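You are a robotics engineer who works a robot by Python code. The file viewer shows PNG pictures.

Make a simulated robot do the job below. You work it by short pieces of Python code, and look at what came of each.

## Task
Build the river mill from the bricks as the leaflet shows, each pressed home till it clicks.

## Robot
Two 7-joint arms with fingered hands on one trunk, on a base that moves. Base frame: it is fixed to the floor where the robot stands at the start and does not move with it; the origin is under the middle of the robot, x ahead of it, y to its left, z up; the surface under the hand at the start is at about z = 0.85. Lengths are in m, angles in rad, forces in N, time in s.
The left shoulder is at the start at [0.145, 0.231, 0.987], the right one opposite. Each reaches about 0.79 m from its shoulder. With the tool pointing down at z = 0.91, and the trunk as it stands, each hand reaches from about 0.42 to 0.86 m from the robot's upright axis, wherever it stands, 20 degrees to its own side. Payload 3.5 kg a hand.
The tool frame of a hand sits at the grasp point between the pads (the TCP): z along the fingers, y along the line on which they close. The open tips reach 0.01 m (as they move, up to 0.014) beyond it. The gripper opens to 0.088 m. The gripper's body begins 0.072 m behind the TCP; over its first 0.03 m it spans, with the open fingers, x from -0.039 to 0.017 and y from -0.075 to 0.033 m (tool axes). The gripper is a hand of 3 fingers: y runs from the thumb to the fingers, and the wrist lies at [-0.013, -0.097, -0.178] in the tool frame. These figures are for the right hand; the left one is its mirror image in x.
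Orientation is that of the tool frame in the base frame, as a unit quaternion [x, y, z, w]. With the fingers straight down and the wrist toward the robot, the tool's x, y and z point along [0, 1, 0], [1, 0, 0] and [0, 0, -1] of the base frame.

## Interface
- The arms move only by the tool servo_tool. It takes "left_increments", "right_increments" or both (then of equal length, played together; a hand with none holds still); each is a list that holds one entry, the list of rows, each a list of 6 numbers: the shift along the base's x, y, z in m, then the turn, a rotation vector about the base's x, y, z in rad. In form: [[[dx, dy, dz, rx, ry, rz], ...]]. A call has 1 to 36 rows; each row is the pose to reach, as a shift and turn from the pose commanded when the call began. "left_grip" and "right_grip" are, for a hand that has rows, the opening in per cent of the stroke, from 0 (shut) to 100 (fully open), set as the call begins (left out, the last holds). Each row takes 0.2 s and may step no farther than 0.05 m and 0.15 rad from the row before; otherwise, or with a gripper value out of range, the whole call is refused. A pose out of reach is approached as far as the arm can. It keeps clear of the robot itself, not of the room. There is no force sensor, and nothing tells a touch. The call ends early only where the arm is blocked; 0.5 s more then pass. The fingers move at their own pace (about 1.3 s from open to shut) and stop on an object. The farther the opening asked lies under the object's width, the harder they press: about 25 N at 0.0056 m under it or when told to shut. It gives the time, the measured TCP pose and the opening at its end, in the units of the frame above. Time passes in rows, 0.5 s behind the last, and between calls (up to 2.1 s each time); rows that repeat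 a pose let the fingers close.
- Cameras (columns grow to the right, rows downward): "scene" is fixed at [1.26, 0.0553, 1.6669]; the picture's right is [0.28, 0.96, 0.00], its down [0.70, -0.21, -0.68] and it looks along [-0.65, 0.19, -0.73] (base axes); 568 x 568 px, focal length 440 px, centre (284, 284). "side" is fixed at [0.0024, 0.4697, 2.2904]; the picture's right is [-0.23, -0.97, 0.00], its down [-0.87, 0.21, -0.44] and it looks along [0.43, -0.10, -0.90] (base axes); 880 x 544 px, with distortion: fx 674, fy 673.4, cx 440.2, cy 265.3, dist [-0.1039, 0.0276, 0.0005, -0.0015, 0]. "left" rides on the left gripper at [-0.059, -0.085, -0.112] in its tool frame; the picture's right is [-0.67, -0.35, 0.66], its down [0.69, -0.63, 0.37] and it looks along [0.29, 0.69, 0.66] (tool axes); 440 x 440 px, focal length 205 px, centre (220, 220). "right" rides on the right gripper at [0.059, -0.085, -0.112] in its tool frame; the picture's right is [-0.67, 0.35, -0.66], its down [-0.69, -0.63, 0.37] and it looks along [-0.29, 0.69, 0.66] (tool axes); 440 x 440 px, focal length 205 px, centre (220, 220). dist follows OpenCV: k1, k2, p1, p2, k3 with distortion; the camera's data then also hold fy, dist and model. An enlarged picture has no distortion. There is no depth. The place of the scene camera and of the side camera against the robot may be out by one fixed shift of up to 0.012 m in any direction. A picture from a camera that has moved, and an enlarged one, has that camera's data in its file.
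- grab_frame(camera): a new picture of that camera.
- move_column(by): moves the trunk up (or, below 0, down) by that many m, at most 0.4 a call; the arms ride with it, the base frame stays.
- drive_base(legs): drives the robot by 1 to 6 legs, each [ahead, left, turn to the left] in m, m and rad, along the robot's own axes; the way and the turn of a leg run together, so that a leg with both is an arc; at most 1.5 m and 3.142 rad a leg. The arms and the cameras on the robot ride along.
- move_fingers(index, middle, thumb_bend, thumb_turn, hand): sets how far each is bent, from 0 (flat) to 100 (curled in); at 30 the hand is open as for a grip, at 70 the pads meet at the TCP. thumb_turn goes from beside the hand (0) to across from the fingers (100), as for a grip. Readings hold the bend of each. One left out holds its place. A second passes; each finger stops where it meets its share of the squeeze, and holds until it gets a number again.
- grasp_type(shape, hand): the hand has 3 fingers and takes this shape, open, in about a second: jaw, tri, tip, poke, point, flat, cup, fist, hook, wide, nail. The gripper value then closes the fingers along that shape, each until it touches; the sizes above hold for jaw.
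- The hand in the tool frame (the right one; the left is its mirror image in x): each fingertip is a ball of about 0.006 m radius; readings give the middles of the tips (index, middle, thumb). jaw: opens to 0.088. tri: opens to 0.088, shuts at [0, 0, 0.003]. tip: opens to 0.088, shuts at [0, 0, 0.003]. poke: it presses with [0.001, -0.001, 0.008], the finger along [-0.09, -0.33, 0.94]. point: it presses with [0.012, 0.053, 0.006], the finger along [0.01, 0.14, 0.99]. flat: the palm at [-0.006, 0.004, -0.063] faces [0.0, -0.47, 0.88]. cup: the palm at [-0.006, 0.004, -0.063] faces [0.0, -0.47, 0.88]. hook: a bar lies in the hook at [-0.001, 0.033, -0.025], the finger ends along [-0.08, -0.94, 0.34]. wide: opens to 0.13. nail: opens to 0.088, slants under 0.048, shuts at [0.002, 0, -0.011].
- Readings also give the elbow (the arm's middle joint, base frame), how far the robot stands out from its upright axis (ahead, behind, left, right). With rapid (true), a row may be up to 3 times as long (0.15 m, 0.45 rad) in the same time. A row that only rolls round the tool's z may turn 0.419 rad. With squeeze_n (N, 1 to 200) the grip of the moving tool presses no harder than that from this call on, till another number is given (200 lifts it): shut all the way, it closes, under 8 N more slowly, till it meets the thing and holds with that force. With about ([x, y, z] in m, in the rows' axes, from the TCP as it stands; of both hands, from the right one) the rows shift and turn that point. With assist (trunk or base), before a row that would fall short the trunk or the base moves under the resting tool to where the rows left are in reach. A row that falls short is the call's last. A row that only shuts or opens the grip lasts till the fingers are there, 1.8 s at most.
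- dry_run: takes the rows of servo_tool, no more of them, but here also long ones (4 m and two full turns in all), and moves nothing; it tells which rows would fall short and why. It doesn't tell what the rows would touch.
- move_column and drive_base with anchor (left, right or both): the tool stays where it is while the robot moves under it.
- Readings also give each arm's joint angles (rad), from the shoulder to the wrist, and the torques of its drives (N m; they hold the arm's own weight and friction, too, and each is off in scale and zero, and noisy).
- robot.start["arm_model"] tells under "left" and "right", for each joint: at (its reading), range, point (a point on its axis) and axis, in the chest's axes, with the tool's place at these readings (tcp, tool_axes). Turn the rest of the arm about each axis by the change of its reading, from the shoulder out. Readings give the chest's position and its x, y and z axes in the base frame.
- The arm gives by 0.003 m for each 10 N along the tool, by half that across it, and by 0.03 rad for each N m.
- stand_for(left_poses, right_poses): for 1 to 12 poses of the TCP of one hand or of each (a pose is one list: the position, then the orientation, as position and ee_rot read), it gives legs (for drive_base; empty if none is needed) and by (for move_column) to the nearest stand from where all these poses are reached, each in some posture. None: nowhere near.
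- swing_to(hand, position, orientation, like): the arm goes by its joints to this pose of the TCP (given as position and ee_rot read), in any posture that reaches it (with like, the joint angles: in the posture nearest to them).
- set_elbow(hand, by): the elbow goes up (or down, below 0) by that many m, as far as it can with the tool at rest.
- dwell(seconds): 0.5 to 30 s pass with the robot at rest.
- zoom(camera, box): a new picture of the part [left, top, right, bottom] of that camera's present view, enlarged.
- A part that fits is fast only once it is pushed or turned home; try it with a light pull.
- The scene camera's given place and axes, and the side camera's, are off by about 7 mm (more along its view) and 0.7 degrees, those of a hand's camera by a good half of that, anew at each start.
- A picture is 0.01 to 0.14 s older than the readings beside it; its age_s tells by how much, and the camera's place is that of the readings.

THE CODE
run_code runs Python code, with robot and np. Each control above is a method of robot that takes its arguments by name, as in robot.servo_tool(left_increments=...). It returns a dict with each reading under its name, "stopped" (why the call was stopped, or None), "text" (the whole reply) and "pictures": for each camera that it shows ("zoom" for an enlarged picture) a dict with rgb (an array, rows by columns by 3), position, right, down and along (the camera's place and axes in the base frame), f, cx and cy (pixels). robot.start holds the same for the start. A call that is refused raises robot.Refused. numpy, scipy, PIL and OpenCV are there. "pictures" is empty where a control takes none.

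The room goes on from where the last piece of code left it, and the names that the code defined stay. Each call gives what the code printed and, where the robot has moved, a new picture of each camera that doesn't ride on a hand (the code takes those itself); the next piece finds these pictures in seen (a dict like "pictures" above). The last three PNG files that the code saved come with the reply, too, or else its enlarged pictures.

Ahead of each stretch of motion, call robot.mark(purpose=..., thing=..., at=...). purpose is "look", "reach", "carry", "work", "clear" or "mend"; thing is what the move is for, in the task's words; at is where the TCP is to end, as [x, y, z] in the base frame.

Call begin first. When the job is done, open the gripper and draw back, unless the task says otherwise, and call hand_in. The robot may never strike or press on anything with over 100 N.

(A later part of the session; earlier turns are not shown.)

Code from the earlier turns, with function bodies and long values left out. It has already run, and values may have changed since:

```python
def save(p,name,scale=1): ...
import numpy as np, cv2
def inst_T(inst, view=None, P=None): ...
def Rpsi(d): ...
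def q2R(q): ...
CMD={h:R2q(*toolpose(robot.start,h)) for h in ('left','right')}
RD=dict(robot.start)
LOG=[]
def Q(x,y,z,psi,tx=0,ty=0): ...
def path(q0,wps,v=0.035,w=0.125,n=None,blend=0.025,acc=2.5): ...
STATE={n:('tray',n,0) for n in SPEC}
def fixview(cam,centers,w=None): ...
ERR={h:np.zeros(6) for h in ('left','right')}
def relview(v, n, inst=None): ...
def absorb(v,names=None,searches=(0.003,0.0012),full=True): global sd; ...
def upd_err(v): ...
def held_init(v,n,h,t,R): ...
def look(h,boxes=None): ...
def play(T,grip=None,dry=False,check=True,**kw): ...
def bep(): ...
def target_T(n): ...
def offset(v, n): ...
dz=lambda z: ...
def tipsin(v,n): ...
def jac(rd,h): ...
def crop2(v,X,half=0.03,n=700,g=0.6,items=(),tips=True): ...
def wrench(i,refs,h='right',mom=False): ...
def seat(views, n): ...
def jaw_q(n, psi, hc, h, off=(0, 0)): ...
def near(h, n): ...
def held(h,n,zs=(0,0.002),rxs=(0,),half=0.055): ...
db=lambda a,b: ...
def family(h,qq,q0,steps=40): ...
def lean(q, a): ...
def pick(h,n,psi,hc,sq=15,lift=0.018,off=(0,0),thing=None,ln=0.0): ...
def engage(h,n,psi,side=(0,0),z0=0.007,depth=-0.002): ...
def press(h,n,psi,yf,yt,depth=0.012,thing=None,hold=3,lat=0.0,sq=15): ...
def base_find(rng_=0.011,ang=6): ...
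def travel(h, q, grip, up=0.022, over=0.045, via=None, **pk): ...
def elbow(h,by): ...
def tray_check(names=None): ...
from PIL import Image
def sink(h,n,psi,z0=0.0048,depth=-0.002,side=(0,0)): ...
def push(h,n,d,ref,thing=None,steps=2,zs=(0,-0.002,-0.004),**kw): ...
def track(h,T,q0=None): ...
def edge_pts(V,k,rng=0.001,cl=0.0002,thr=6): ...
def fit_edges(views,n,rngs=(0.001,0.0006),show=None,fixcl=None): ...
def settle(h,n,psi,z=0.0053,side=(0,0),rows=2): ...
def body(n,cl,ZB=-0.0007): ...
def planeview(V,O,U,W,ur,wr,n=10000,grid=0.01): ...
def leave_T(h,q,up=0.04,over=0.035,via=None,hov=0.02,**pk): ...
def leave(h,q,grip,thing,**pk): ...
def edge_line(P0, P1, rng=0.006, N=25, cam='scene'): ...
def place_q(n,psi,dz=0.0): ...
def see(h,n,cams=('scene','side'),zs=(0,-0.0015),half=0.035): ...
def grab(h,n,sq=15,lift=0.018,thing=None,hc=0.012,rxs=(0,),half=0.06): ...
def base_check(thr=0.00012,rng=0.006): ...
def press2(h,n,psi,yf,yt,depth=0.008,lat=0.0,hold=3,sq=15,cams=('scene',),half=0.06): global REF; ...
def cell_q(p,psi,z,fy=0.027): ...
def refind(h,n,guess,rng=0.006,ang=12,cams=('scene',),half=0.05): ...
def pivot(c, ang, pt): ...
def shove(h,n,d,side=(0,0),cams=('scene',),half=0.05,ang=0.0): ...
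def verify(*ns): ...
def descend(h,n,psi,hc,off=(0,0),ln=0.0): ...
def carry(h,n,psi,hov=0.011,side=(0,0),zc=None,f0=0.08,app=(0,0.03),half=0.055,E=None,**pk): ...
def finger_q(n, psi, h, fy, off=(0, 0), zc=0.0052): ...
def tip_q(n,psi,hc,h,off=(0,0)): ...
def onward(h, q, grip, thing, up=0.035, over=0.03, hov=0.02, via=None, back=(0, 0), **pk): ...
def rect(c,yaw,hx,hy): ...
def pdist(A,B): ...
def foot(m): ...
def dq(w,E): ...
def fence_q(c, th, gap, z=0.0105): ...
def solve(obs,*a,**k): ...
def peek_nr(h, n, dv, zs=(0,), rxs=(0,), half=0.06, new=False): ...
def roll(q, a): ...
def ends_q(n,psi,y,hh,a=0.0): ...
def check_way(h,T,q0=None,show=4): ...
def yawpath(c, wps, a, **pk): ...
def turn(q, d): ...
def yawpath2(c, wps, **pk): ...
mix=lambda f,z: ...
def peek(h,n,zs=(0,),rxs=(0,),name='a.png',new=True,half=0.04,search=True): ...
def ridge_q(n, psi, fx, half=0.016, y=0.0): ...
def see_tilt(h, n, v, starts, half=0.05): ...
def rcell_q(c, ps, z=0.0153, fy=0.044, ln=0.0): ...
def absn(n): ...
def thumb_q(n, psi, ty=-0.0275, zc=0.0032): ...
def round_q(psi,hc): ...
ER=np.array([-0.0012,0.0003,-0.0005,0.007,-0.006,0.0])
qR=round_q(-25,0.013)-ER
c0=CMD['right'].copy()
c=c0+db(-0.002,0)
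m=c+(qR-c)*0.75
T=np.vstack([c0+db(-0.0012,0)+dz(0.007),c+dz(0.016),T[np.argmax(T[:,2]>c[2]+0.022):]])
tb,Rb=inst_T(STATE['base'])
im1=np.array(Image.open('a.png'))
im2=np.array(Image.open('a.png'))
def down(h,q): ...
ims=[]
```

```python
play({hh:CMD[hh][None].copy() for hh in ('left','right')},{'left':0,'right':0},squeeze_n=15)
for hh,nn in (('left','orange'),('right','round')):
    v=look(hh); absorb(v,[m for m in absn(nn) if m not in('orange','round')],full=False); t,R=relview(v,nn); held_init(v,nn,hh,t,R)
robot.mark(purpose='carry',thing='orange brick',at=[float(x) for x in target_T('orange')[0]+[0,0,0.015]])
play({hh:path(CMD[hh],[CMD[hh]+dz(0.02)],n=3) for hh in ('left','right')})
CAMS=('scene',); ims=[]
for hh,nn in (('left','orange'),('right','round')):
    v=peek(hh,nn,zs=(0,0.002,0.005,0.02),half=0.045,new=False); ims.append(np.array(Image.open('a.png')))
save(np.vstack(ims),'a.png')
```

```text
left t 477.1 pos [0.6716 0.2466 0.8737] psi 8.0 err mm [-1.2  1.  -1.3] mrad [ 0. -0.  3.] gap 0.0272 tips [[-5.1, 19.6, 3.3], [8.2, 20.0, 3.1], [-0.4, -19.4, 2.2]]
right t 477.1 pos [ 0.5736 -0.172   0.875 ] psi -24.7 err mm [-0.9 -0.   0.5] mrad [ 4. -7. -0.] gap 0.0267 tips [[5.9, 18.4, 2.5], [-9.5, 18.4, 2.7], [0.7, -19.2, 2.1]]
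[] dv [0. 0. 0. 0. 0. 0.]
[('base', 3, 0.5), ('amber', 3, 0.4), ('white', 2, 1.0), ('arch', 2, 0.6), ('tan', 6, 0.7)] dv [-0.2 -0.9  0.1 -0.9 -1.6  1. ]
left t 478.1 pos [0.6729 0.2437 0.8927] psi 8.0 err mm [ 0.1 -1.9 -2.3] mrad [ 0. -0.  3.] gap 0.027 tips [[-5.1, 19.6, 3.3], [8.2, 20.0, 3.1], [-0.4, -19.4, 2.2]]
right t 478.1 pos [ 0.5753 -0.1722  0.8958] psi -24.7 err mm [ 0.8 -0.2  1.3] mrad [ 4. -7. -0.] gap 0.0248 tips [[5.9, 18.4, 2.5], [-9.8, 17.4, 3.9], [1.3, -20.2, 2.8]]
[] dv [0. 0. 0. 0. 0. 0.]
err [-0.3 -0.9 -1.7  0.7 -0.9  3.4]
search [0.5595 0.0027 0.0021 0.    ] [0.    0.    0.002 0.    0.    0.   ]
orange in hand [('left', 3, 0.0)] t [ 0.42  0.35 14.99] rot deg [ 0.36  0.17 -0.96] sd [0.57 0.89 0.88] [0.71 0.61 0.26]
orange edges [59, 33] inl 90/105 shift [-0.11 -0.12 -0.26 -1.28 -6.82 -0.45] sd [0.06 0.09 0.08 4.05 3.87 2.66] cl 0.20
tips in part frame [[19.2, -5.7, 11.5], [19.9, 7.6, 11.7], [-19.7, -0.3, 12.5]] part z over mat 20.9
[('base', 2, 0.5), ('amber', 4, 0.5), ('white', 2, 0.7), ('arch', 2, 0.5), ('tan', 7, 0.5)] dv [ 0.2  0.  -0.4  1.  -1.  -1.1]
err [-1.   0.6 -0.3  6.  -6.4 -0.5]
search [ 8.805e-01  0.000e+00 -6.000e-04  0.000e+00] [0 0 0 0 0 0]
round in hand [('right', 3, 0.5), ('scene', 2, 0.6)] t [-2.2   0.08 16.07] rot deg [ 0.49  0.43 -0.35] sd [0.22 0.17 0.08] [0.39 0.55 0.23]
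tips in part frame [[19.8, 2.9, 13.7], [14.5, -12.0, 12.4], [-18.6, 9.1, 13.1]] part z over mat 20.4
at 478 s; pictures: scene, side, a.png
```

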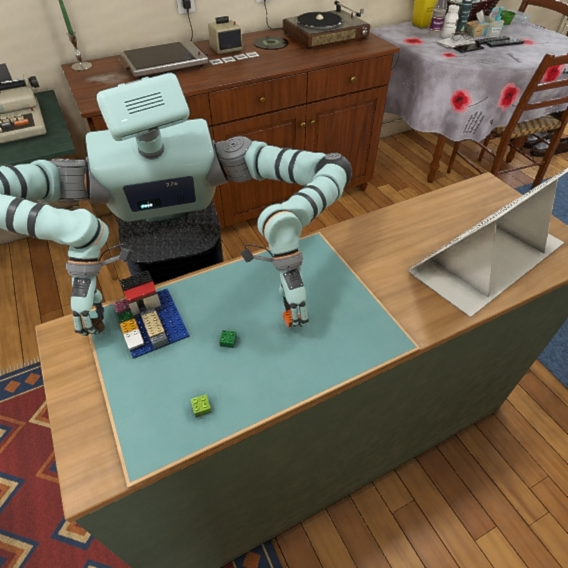

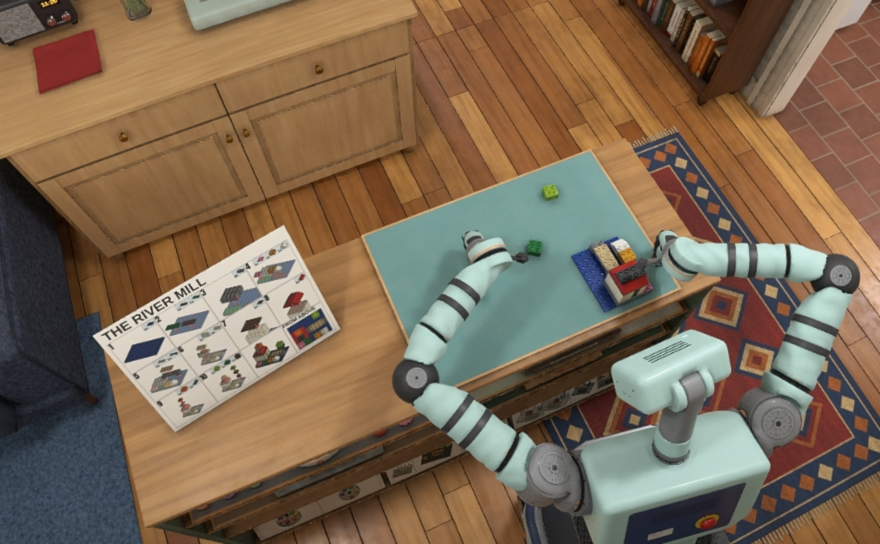

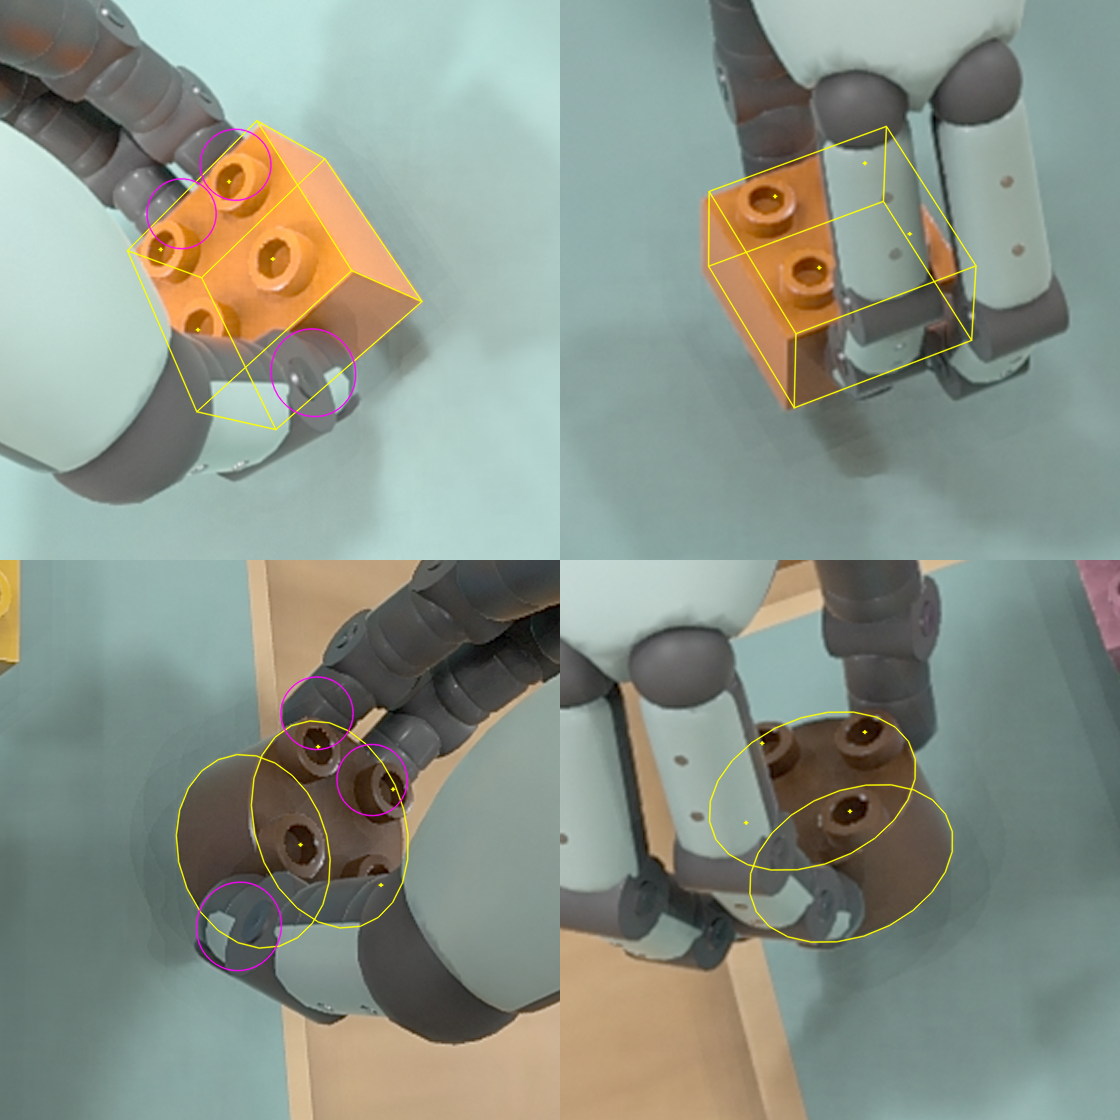

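```python
h='left'; n='orange'; E=np.array([0.0,-0.0013,-0.001,0.004,0.0,0.001]); q=place_q(n,11,0.011)-E; c=CMD[h].copy()
a_=c+(q-c)*0.08; a_[2]=c[2]+0.025; b_=q+db(0,0.05)+dz(0.006)
TL=path(c,[a_,b_,q+dz(0.005),q],blend=0.015); check_way(h,TL,show=30)
cr=CMD['right'].copy(); park=cr.copy(); park[:3]=[0.685,-0.185,0.902]; park[5]=np.radians(-17)
TR=path(cr,[park],n=8); check_way('right',TR,show=30)
play({'left':TL,'right':TR}); print(RD['left_elbow']); CAMS=('scene','side'); base_check(); v,o=held(h,n,half=0.045)
```

```text
rows 14 elbow min 1.042 margin (np.float64(0.48), np.int64(1))
   0 [ 0.67  0.24  0.9  -0.01  0.    0.14] [ 1.9   1.27 -1.23  1.66  1.7  -1.57  1.49] [0.36 0.43 1.04]
   13 [ 0.52 -0.05  0.98 -0.01 -0.    0.18] [ 2.48  0.64 -1.42  1.69  2.17 -2.01  2.41] [0.4  0.23 1.15]
rows 8 elbow min 1.107 margin (np.float64(0.51), np.int64(4))
   0 [ 0.58 -0.17  0.89 -0.01  0.01 -0.43] [ 2.4   1.19 -1.78  2.   -2.3   1.69 -1.91] [ 0.36 -0.39  1.13]
   7 [ 0.68 -0.18  0.9  -0.01  0.01 -0.3 ] [ 2.29  1.07 -1.75  1.55 -2.19  1.46 -2.24] [ 0.39 -0.37  1.11]
left t 481.5 pos [ 0.5211 -0.055   0.9784] psi 10.3 err mm [-0.2 -1.4 -2.2] mrad [3. 1. 0.] gap 0.027 tips [[-5.1, 19.6, 3.3], [8.2, 20.0, 3.1], [-0.4, -19.4, 2.2]]
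right t 481.5 pos [ 0.6846 -0.1849  0.9022] psi -17.4 err mm [-0.4  0.1  0.2] mrad [-0. -8. -7.] gap 0.0245 tips [[5.2, 17.2, 2.8], [-9.2, 17.8, 3.1], [-0.8, -19.7, 2.9]]
[0.3946, 0.2119, 1.1593]
base moved mm [-0.02  0.  ] deg -0.00 n 66 res 0.3 same
[('base', 7, 1.0), ('gplate', 4, 0.2), ('bplate', 3, 5.2), ('pink', 4, 0.7), ('amber', 4, 1.2), ('white', 2, 0.4), ('arch', 2, 0.4), ('tan', 6, 0.4), ('black', 4, 0.8), ('lime', 2, 1.5)] dv [-0.6  0.5 -0.6 -3.3  1.   0.3]
err [-0.4 -1.4 -1.6  4.4  1.5 -0.9]
search [6.096e-01 1.500e-03 6.000e-04 0.000e+00] [0.    0.    0.002 0.    0.    0.   ]
orange in hand [('left', 3, 0.0)] t [ 0.51  0.5  15.15] rot deg [ 0.56  0.4  -1.08] sd [0.57 0.89 0.88] [0.7  0.61 0.26]
orange edges [59, 35, 20] inl 94/127 shift [-0.29 -0.14 -0.32 -4.26 -4.41  3.49] sd [0.06 0.09 0.08 3.63 2.94 2.54] cl 0.20
tips in part frame [[19.1, -5.5, 11.7], [19.7, 7.8, 11.7], [-19.8, -0.2, 12.6]] part z over mat 106.4
orange off home: mm [-0.26 -0.09 10.26] yaw -0.21 lean deg [ 0.12 -0.41]
at 482 s; pictures: scene, side, a.png
```

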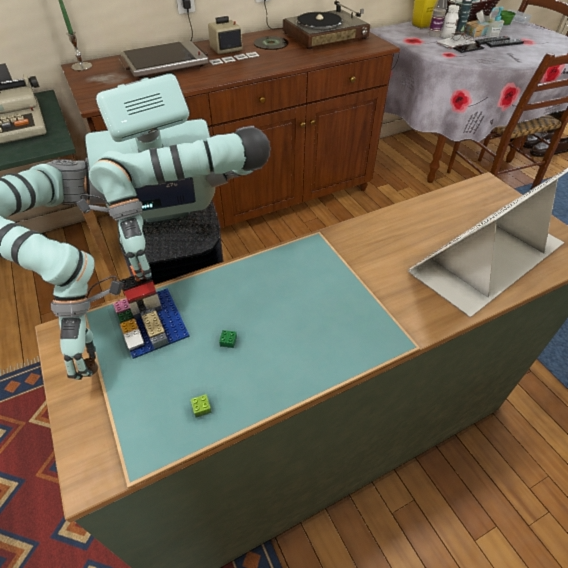

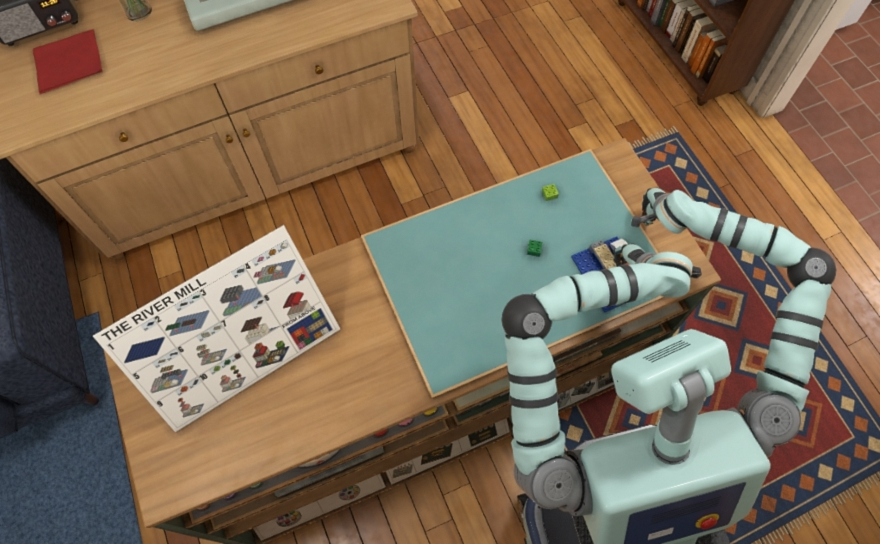

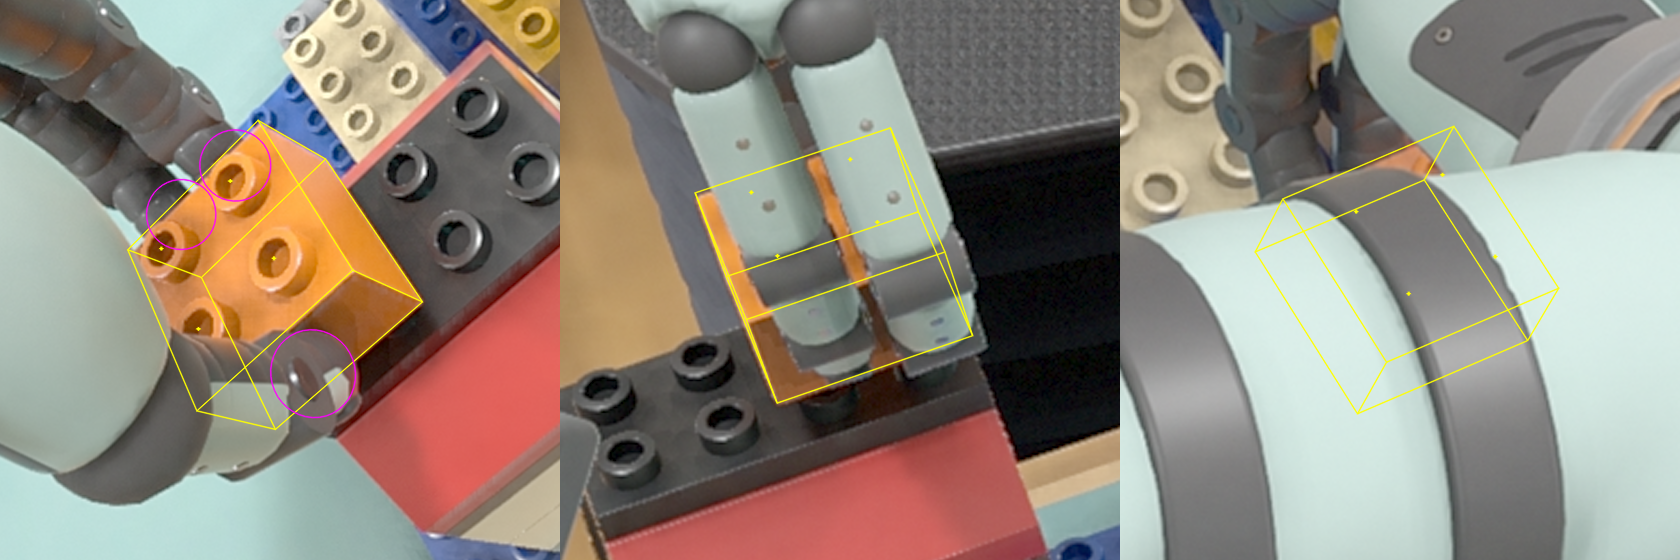

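```python
CAMS=('scene',); v,o=settle(h,n,11,z=0.0056)
```

```text
left t 482.5 pos [ 0.521  -0.0552  0.9752] psi 10.6 err mm [-0.4 -1.8 -0.7] mrad [4. 1. 1.] gap 0.027 tips [[-5.1, 19.6, 3.3], [8.2, 20.0, 3.1], [-0.4, -19.4, 2.2]]
[('base', 7, 0.7), ('gplate', 4, 0.4), ('bplate', 2, 4.0), ('pink', 4, 0.8), ('amber', 4, 1.2), ('white', 2, 0.8), ('arch', 2, 0.5), ('tan', 6, 0.6), ('black', 4, 0.9)] dv [-0.6  0.4  1.1 -2.3  0.9 -0.1]
err [-1.  -2.  -0.9  1.5  0.   0.6]
search [0.5627 0.     0.     0.    ] [0 0 0 0 0 0]
orange in hand [('left', 3, 0.0)] t [ 0.54  0.62 15.26] rot deg [ 0.48  0.36 -1.06] sd [0.57 0.89 0.88] [0.71 0.62 0.26]
orange edges [59, 27] inl 80/99 shift [-0.3  -0.23 -0.39 -3.09 -4.03  2.6 ] sd [0.06 0.08 0.07 3.52 2.86 2.46] cl 0.20
tips in part frame [[19.1, -5.5, 11.7], [19.7, 7.8, 11.8], [-19.8, -0.2, 12.6]] part z over mat 102.5
orange off home: mm [-0.71 -0.51  6.32] yaw 0.11 lean deg [-0.07  0.2 ]
at 483 s; pictures: scene, side, a.png
```

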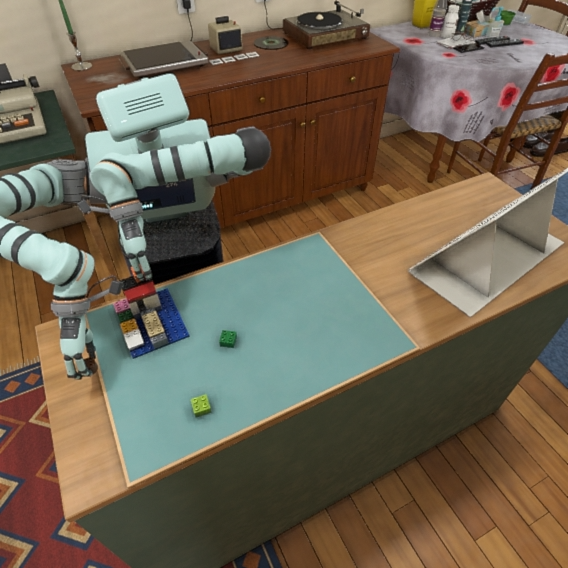

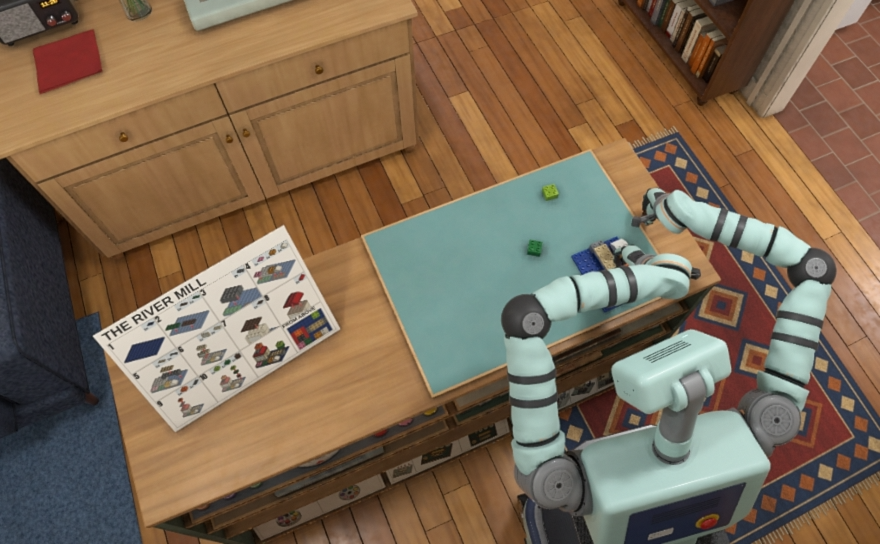

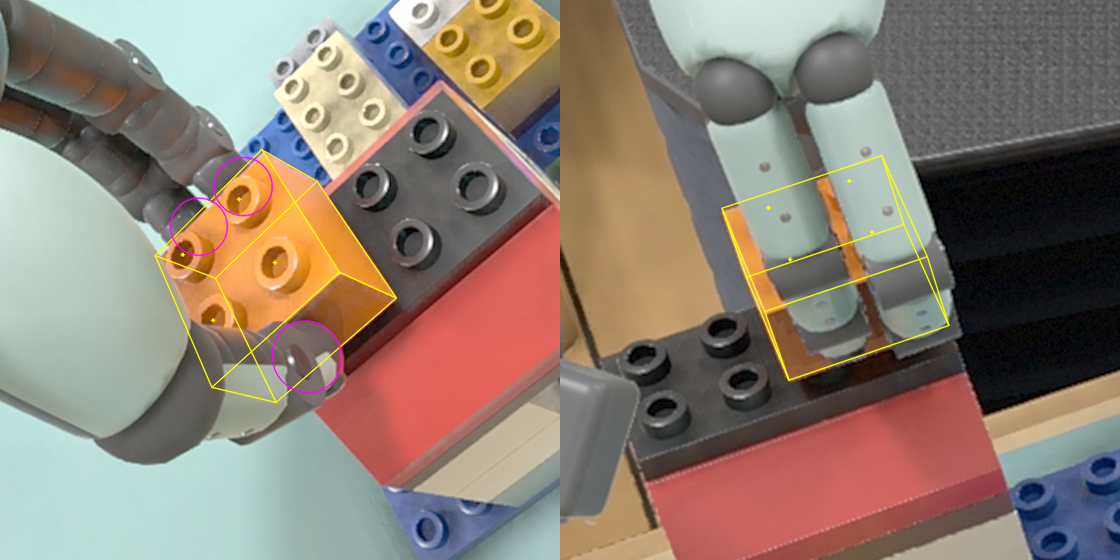

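```python
REF=len(LOG)-1; v,o=sink(h,n,11,z0=0.0052,depth=-0.0015)
```

```text
left t 483.6 pos [ 0.5213 -0.0546  0.9708] psi 10.7 err mm [-0.8 -1.8  2.7] mrad [-3. -6.  6.] gap 0.0271 tips [[-5.9, 19.2, 2.8], [8.2, 20.0, 3.1], [-0.4, -19.4, 2.2]]
force [-2.4  0.5 -9.5]
base moved mm [-0.02 -0.  ] deg -0.00 n 65 res 0.4 same
[('base', 4, 0.9), ('gplate', 4, 0.7), ('bplate', 2, 4.2), ('pink', 4, 0.6), ('amber', 4, 1.2), ('white', 2, 0.6), ('arch', 2, 0.6), ('tan', 6, 0.3), ('black', 4, 0.4), ('lime', 1, 2.1)] dv [-0.3  0.1 -0.2 -0.7  0.4 -1.2]
err [-1.1 -1.2  2.9 -3.1 -4.3  4.9]
search [0.5884 0.0006 0.     0.    ] [0 0 0 0 0 0]
orange in hand [('left', 3, 0.0)] t [-0.44  0.11 13.91] rot deg [ 0.71 -0.37 -0.43] sd [0.56 0.88 0.87] [0.69 0.6  0.25]
orange edges [60, 26] inl 79/99 shift [-0.05  0.26  0.11 -7.28 -3.91  2.89] sd [0.06 0.09 0.09 3.71 2.89 2.51] cl 0.20
tips in part frame [[18.8, -5.5, 11.3], [19.6, 8.6, 11.0], [-19.8, 0.1, 11.8]] part z over mat 99.3
orange off home: mm [0.07 0.05 3.16] yaw -0.40 lean deg [-0.19  1.03]
at 484 s; pictures: scene, side, a.png
```

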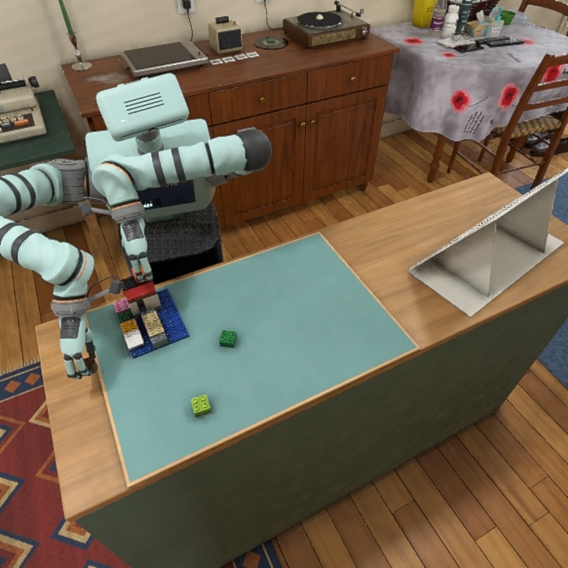

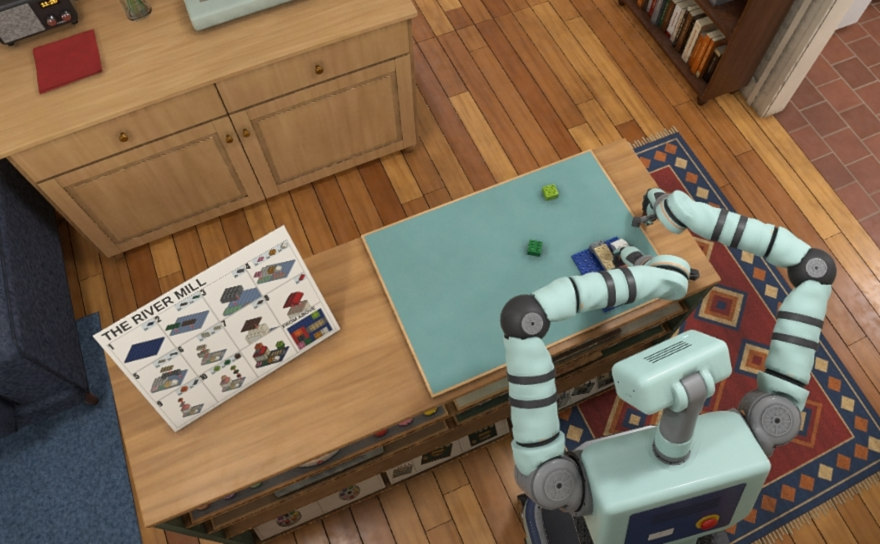

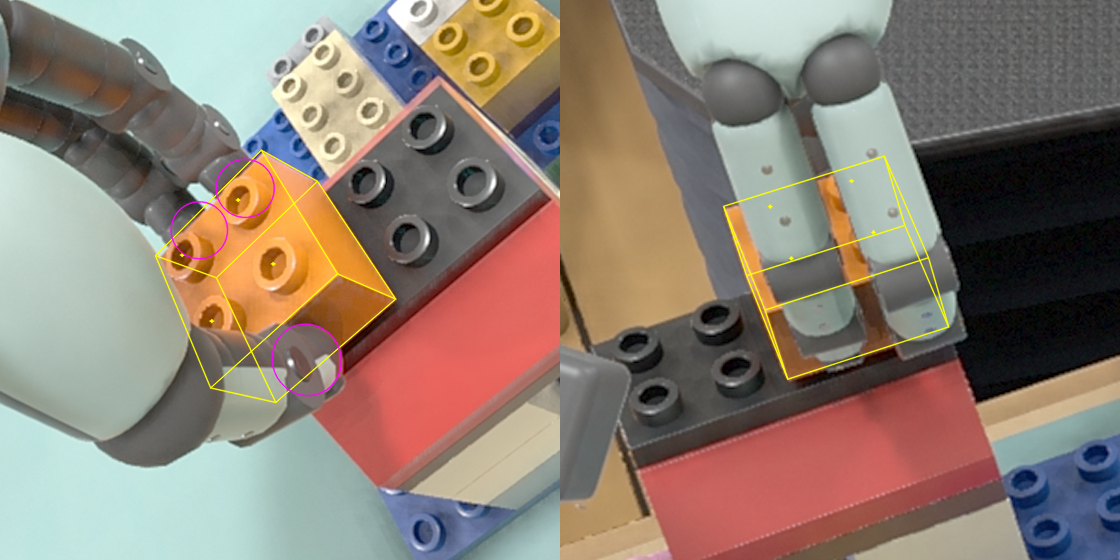

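```python
v,o=push(h,n,0.0065,REF,'orange brick')
```

```text
left t 484.3 pos [ 0.52   -0.0551  0.9674] psi 10.6 err mm [-2.1 -2.3  5.8] mrad [ -1. -10.   3.] gap 0.0273 tips [[-5.9, 19.2, 2.8], [8.2, 20.0, 3.1], [-0.4, -19.4, 2.2]]
force [ -3.9   3.4 -16.7]
base moved mm [-0.03  0.01] deg -0.01 n 66 res 0.3 same
[('base', 3, 1.0), ('gplate', 4, 0.5), ('bplate', 3, 7.7), ('pink', 4, 0.8), ('amber', 4, 0.8), ('white', 2, 0.6), ('arch', 2, 0.6), ('tan', 5, 0.4), ('black', 4, 0.7)] dv [-0.4  0.9 -0.4 -2.2  0.7 -0. ]
err [-1.4 -1.4  5.5 -3.  -7.2  4.9]
search [0.5934 0.0009 0.     0.    ] [0 0 0 0 0 0]
orange in hand [('left', 3, 0.0)] t [-0.23  0.7  13.28] rot deg [ 0.25  0.63 -0.52] sd [0.56 0.89 0.86] [0.7  0.61 0.26]
orange edges [54, 33] inl 79/100 shift [-0.15 -0.07 -0.2  -2.34 -1.15  4.31] sd [0.06 0.12 0.1  3.98 2.99 2.72] cl 0.20
tips in part frame [[18.5, -5.4, 10.4], [19.4, 8.7, 9.8], [-20.0, 0.3, 10.9]] part z over mat 96.3
orange off home: mm [0.03 0.02 0.2 ] yaw -0.38 lean deg [-0.55 -0.1 ]
at 484 s; pictures: scene, side, a.png
```

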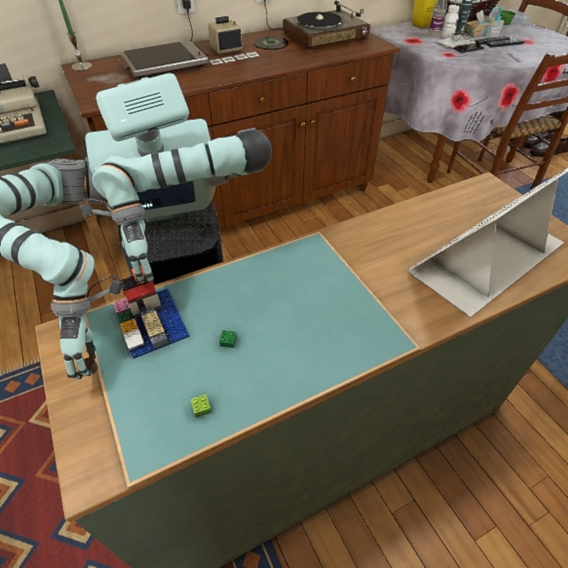

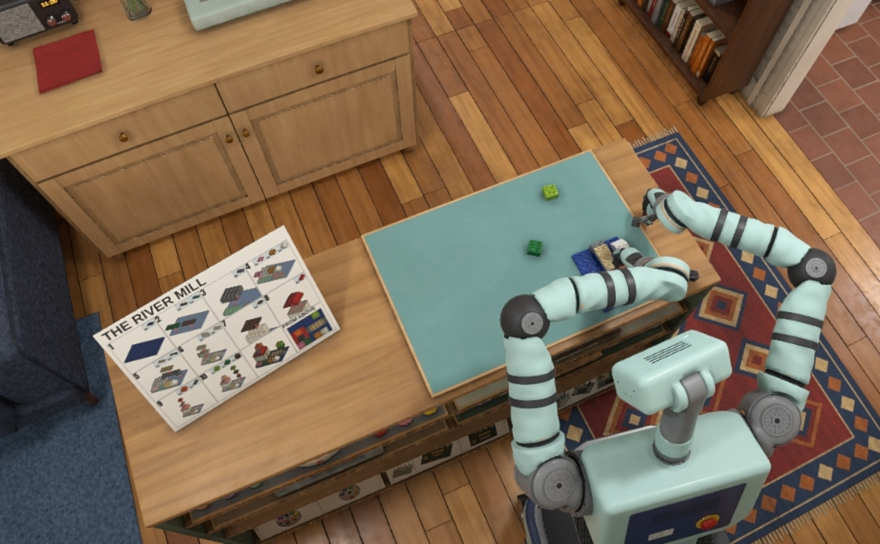

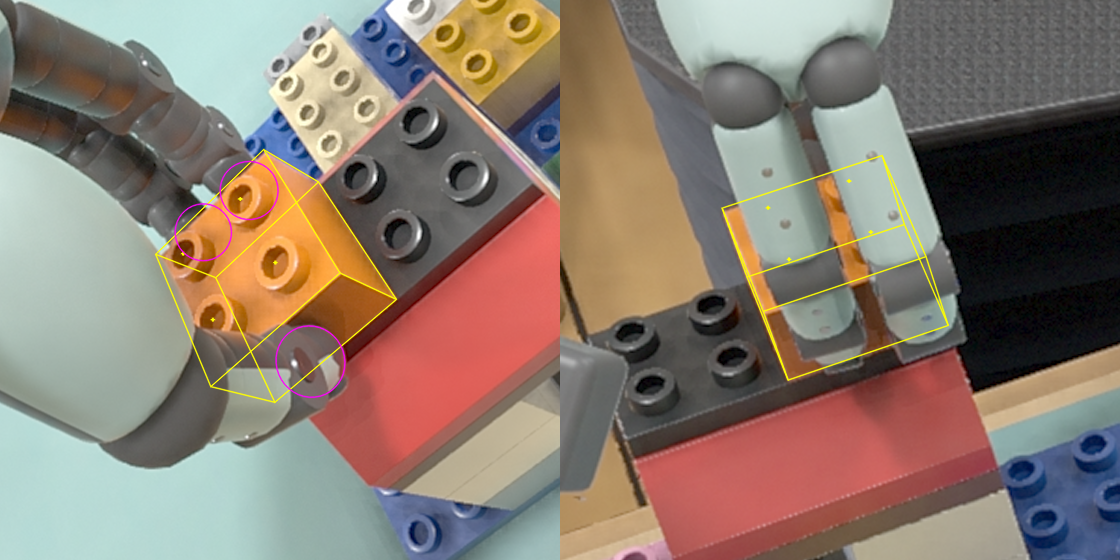

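```python
kh=STATE[n]; STATE[n]=('on',n,bep()); seat([v],n); STATE[n]=kh
c=CMD[h].copy(); play({h:np.array([c+dz(-0.0016)+db(0.0004,0)])}); print('force',wrench(len(LOG)-1,[REF],h)[0]); base_check()
v=peek(h,n,zs=(0,-0.001),new=False,half=0.055); o=offset(v,n); kh=STATE[n]; STATE[n]=('on',n,bep()); seat([v],n); seat([v],'black'); STATE[n]=kh
t0=target_T(n)[0]; save(np.hstack([crop2(V_,t0+[0,0,0.004],0.035,700,tips=False) for V_ in v['vv']]),'b.png')
```

```text
orange seat: z 0.12 +- 0.14 lean [ 0.03 -0.47] res [0.4 0.4 0.4]
left t 484.9 pos [ 0.521  -0.0542  0.9668] psi 10.5 err mm [-1.5 -1.5  6.8] mrad [-2. -9.  2.] gap 0.0274 tips [[-5.9, 19.2, 2.8], [8.2, 20.0, 3.1], [-0.4, -19.4, 2.2]]
force [ -4.5   1.2 -17.1]
base moved mm [-0.03  0.01] deg -0.01 n 67 res 0.3 same
[('base', 3, 1.0), ('gplate', 4, 0.6), ('bplate', 2, 5.8), ('pink', 4, 0.5), ('amber', 4, 0.9), ('white', 2, 0.7), ('arch', 2, 0.5), ('tan', 6, 0.6), ('black', 4, 0.6)] dv [-0.3  1.3  0.2 -1.7  1.9  1.1]
err [-1.8 -1.2  5.6 -3.4 -7.2  4.1]
search [6.332e-01 1.200e-03 6.000e-04 0.000e+00] [0 0 0 0 0 0]
orange in hand [('left', 3, 0.0)] t [-0.7   0.35 11.49] rot deg [ 0.38  0.48 -0.56] sd [0.55 0.87 0.84] [0.69 0.6  0.26]
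orange edges [60, 35] inl 80/108 shift [ 0.14  0.43  0.32 -5.39  1.26  6.25] sd [0.06 0.09 0.08 3.39 3.03 2.74] cl 0.20
tips in part frame [[18.4, -5.3, 9.1], [19.3, 8.8, 8.6], [-20.2, 0.4, 9.6]] part z over mat 96.1
orange off home: mm [ 0.23  0.11 -0.08] yaw -0.50 lean deg [-0.59 -0.06]
orange seat: z 0.09 +- 0.14 lean [-0.01 -0.51] res [0.4 0.4 0.3]
black seat: z 0.06 +- 0.16 lean [ 0.19 -0.12] res [0.3 0.2 0.6 0.1]
at 485 s; pictures: scene, side, a.png, b.png
```

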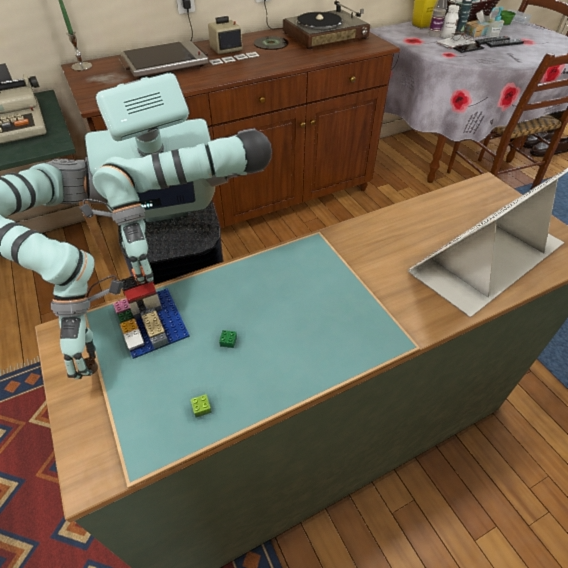

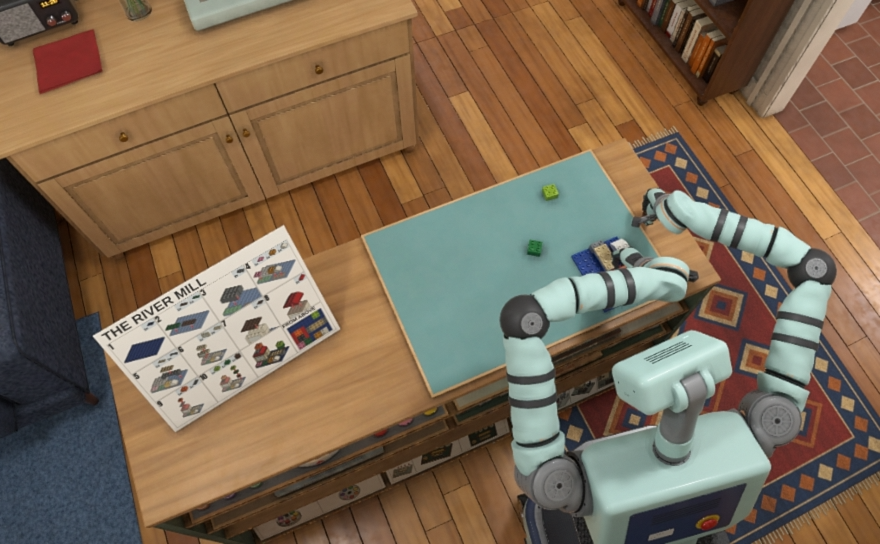

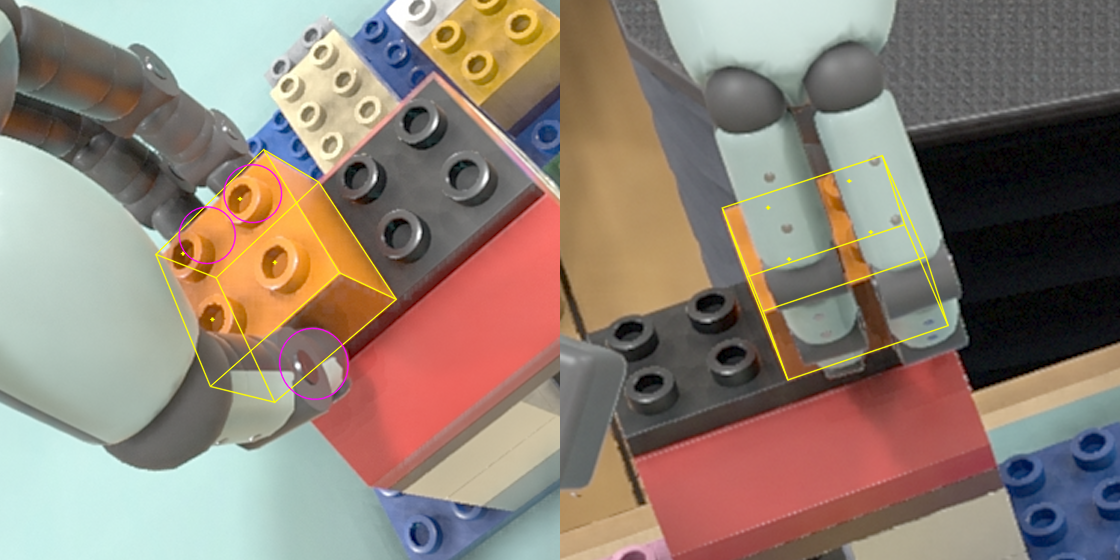

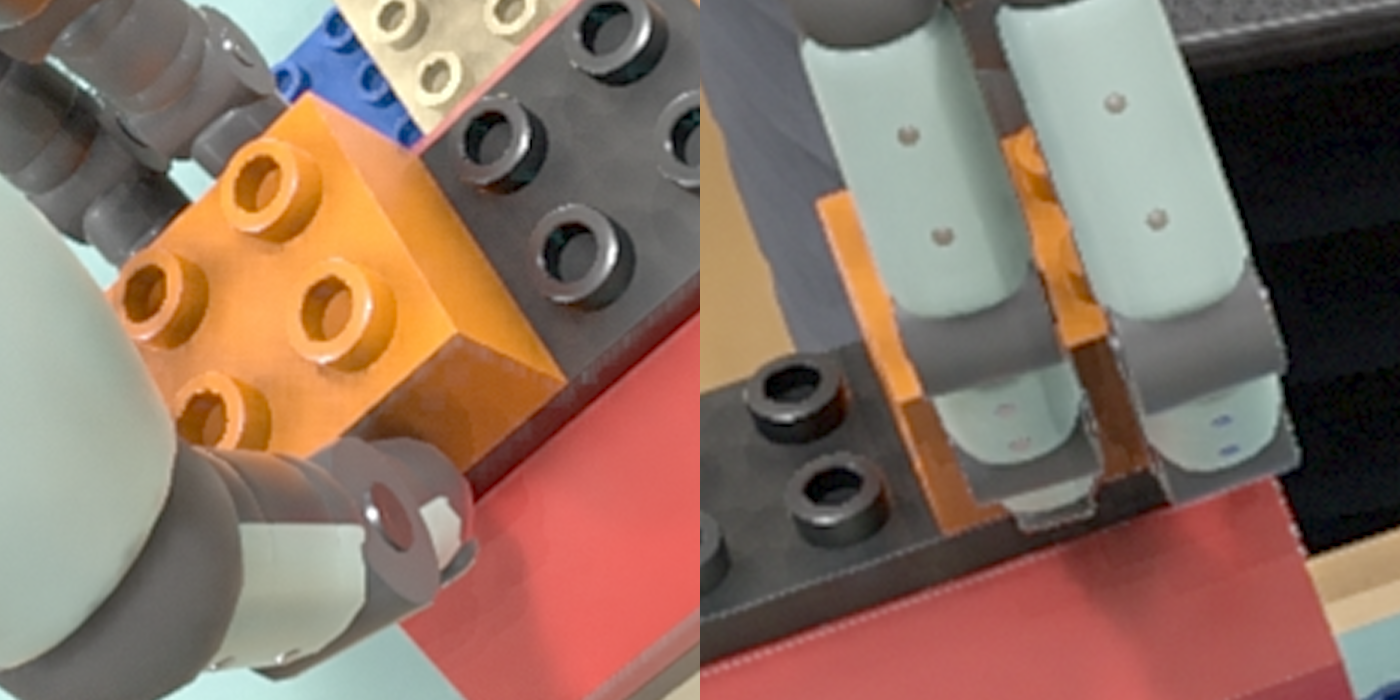

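```python
STATE['orange']=('on','orange',bep())
wait=Q(0.655,0.195,0.915,-20); c=CMD['left'].copy(); m=c+(wait-c)*0.45; m[2]=c[2]+0.032
TL=path(c,[c+dz(0.04),m,wait+dz(0.012)],blend=0.015); TL=np.vstack([c+dz(0.001),c+dz(0.005),TL[np.argmax(TL[:,2]>c[2]+0.011):]]); check_way('left',TL,show=30)
h='right'; n='round'; E=np.array([-0.0012,0.0,-0.0006,0.005,-0.006,-0.002]); q=place_q(n,-5,0.012)-E; cr=CMD[h].copy(); print(q)
a_=cr+(q-cr)*0.12; a_[2]=0.925; b_=q+db(0.004,0.002); b_[2]=0.927
TR=np.vstack([path(cr,[a_,b_],blend=0.015,v=0.03),path(b_,[q],v=0.02,acc=1.5)]); TR=np.vstack([np.repeat(cr[None],6,0),TR]); check_way(h,TR,show=30)
tb,Rb=inst_T(STATE['base'])
for i,q_ in enumerate(TR):
    R_=q2R(q_); f=lambda p:(((q_[:3]+R_@p)-tb)@Rb*1e3).round(0); ql=TL[min(i,len(TL)-1)]; lc=ql[:3]+q2R(ql)@[-0.059,-0.085,-0.112]; lw=ql[:3]+q2R(ql)@[0.013,-0.097,-0.178]; rc=q_[:3]+R_@[0.059,-0.085,-0.112]; rw=q_[:3]+R_@[-0.013,-0.097,-0.178]
    print(f([0,0,0.016]),f([-0.013,-0.075,-0.1]),f([0.059,-0.085,-0.112]),'cam-cam %.0f cam-tcp %.0f wrist-cam %.0f'%(np.linalg.norm(lc-rc)*1e3,np.linalg.norm(ql[:3]-rc)*1e3,np.linalg.norm(rw-lc)*1e3))
```

```text
rows 14 elbow min 1.023 margin (np.float64(0.47), np.int64(1))
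   0 [ 0.52 -0.05  0.96 -0.01 -0.01  0.18] [ 2.45  0.64 -1.45  1.72  2.12 -1.97  2.43] [0.4  0.23 1.15]
   13 [ 0.66  0.19  0.93  0.   -0.   -0.35] [ 1.78  1.22 -0.97  1.65  1.84 -1.53  0.97] [0.37 0.43 1.02]
[ 0.61039668 -0.00207724  0.89277686 -0.01439064 -0.00188797 -0.08057575]
rows 20 elbow min 1.107 margin (np.float64(0.56), np.int64(1))
   0 [ 0.68 -0.18  0.9  -0.01  0.01 -0.3 ] [ 2.28  1.07 -1.74  1.55 -2.19  1.46 -2.24] [ 0.39 -0.37  1.11]
   19 [ 0.61 -0.    0.89 -0.01 -0.   -0.08] [ 2.36  0.74 -1.68  1.65 -2.23  1.54 -2.04] [ 0.41 -0.27  1.12]
[  87. -144.   28.] [  15. -119.  145.] [ 41. -51. 156.] cam-cam 184 cam-tcp 123 wrist-cam 147
[  87. -144.   28.] [  15. -119.  145.] [ 41. -51. 156.] cam-cam 185 cam-tcp 122 wrist-cam 147
[  87. -144.   28.] [  15. -119.  145.] [ 41. -51. 156.] cam-cam 195 cam-tcp 114 wrist-cam 149
[  87. -144.   28.] [  15. -119.  145.] [ 41. -51. 156.] cam-cam 192 cam-tcp 114 wrist-cam 151
[  87. -144.   28.] [  15. -119.  145.] [ 41. -51. 156.] cam-cam 185 cam-tcp 123 wrist-cam 159
[  87. -144.   28.] [  15. -119.  145.] [ 41. -51. 156.] cam-cam 183 cam-tcp 139 wrist-cam 172
[  86. -139.   34.] [  14. -114.  150.] [ 39. -46. 161.] cam-cam 180 cam-tcp 154 wrist-cam 185
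[  83. -126.   46.] [  11. -102.  162.] [ 35. -34. 174.] cam-cam 171 cam-tcp 169 wrist-cam 194
[  79. -102.   52.] [  7. -80. 168.] [ 29. -11. 179.] cam-cam 157 cam-tcp 177 wrist-cam 196
[ 75. -75.  52.] [  1. -56. 168.] [ 22.  14. 179.] cam-cam 147 cam-tcp 185 wrist-cam 200
[ 70. -49.  52.] [ -4. -31. 168.] [ 15.  39. 180.] cam-cam 142 cam-tcp 198 wrist-cam 206
[ 66. -22.  52.] [ -8.  -7. 169.] [  8.  64. 180.] cam-cam 143 cam-tcp 213 wrist-cam 216
[61.  4. 53.] [-13.  18. 169.] [  1.  89. 180.] cam-cam 136 cam-tcp 219 wrist-cam 215
[57. 31. 53.] [-18.  42. 169.] [ -6. 114. 180.] cam-cam 120 cam-tcp 214 wrist-cam 202
[54. 47. 53.] [-21.  57. 169.] [-11. 129. 180.] cam-cam 107 cam-tcp 209 wrist-cam 191
[54. 52. 53.] [-22.  62. 169.] [-12. 134. 180.] cam-cam 103 cam-tcp 208 wrist-cam 187
[53. 51. 48.] [-23.  61. 164.] [-13. 133. 174.] cam-cam 104 cam-tcp 205 wrist-cam 186
[51. 51. 35.] [-24.  61. 151.] [-14. 133. 162.] cam-cam 106 cam-tcp 201 wrist-cam 183
[50. 50. 23.] [-26.  60. 139.] [-15. 132. 150.] cam-cam 110 cam-tcp 197 wrist-cam 182
[50. 50. 19.] [-26.  60. 135.] [-16. 132. 146.] cam-cam 112 cam-tcp 196 wrist-cam 181
at 485 s; pictures: none, as the robot has not moved
```

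```python
robot.mark(purpose='carry',thing='round brown brick',at=[float(x) for x in place_q(n,-5,0)[:3]])
play({'left':TL,'right':TR},{'left':48}); print(RD['left_elbow'],RD['right_elbow'])
CAMS=('scene','side'); base_check(); v,o=held(h,n,half=0.045)
```

```text
left t 489.4 pos [0.6543 0.1942 0.9272] psi -19.8 err mm [-0.7 -0.8  0.2] mrad [ 2. -3.  4.] gap 0.0414 tips [[-4.8, 25.8, 2.7], [9.1, 27.3, 2.7], [0.1, -27.4, 3.6]]
right t 489.4 pos [ 0.6095 -0.0043  0.8921] psi -4.8 err mm [-0.9 -2.2 -0.7] mrad [ 5. -9. -3.] gap 0.0245 tips [[5.2, 17.2, 2.8], [-10.3, 17.9, 2.9], [-1.2, -20.0, 2.4]]
[0.3731, 0.4242, 1.0304] [0.4094, -0.287, 1.1249]
base moved mm [-0.02 -0.04] deg 0.02 n 43 res 0.3 same
[('base', 12, 0.5), ('amber', 4, 0.6), ('white', 2, 0.7), ('arch', 2, 0.6), ('tan', 4, 0.4), ('lime', 4, 0.5), ('green', 4, 0.5)] dv [ 1.3 -0.2  1.6  0.9 -1.1  1.4]
err [-0.7 -1.8 -2.   8.3 -8.   0.6]
search [ 7.959e-01 -3.000e-04 -6.000e-04  3.490e-02] [0 0 0 0 0 0]
round in hand [('right', 3, 0.4), ('side', 1, 0.9)] t [-2.92  0.02 15.88] rot deg [ 0.37  0.01 -2.54] sd [0.35 0.33 0.31] [0.48 0.65 0.27]
tips in part frame [[18.8, 2.4, 13.2], [14.6, -12.6, 13.1], [-18.6, 7.9, 13.3]] part z over mat 17.2
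round off home: mm [-0.04 -2.47 10.75] yaw 2.34 lean deg [-0.15  0.28]
at 489 s; pictures: scene, side, a.png
```

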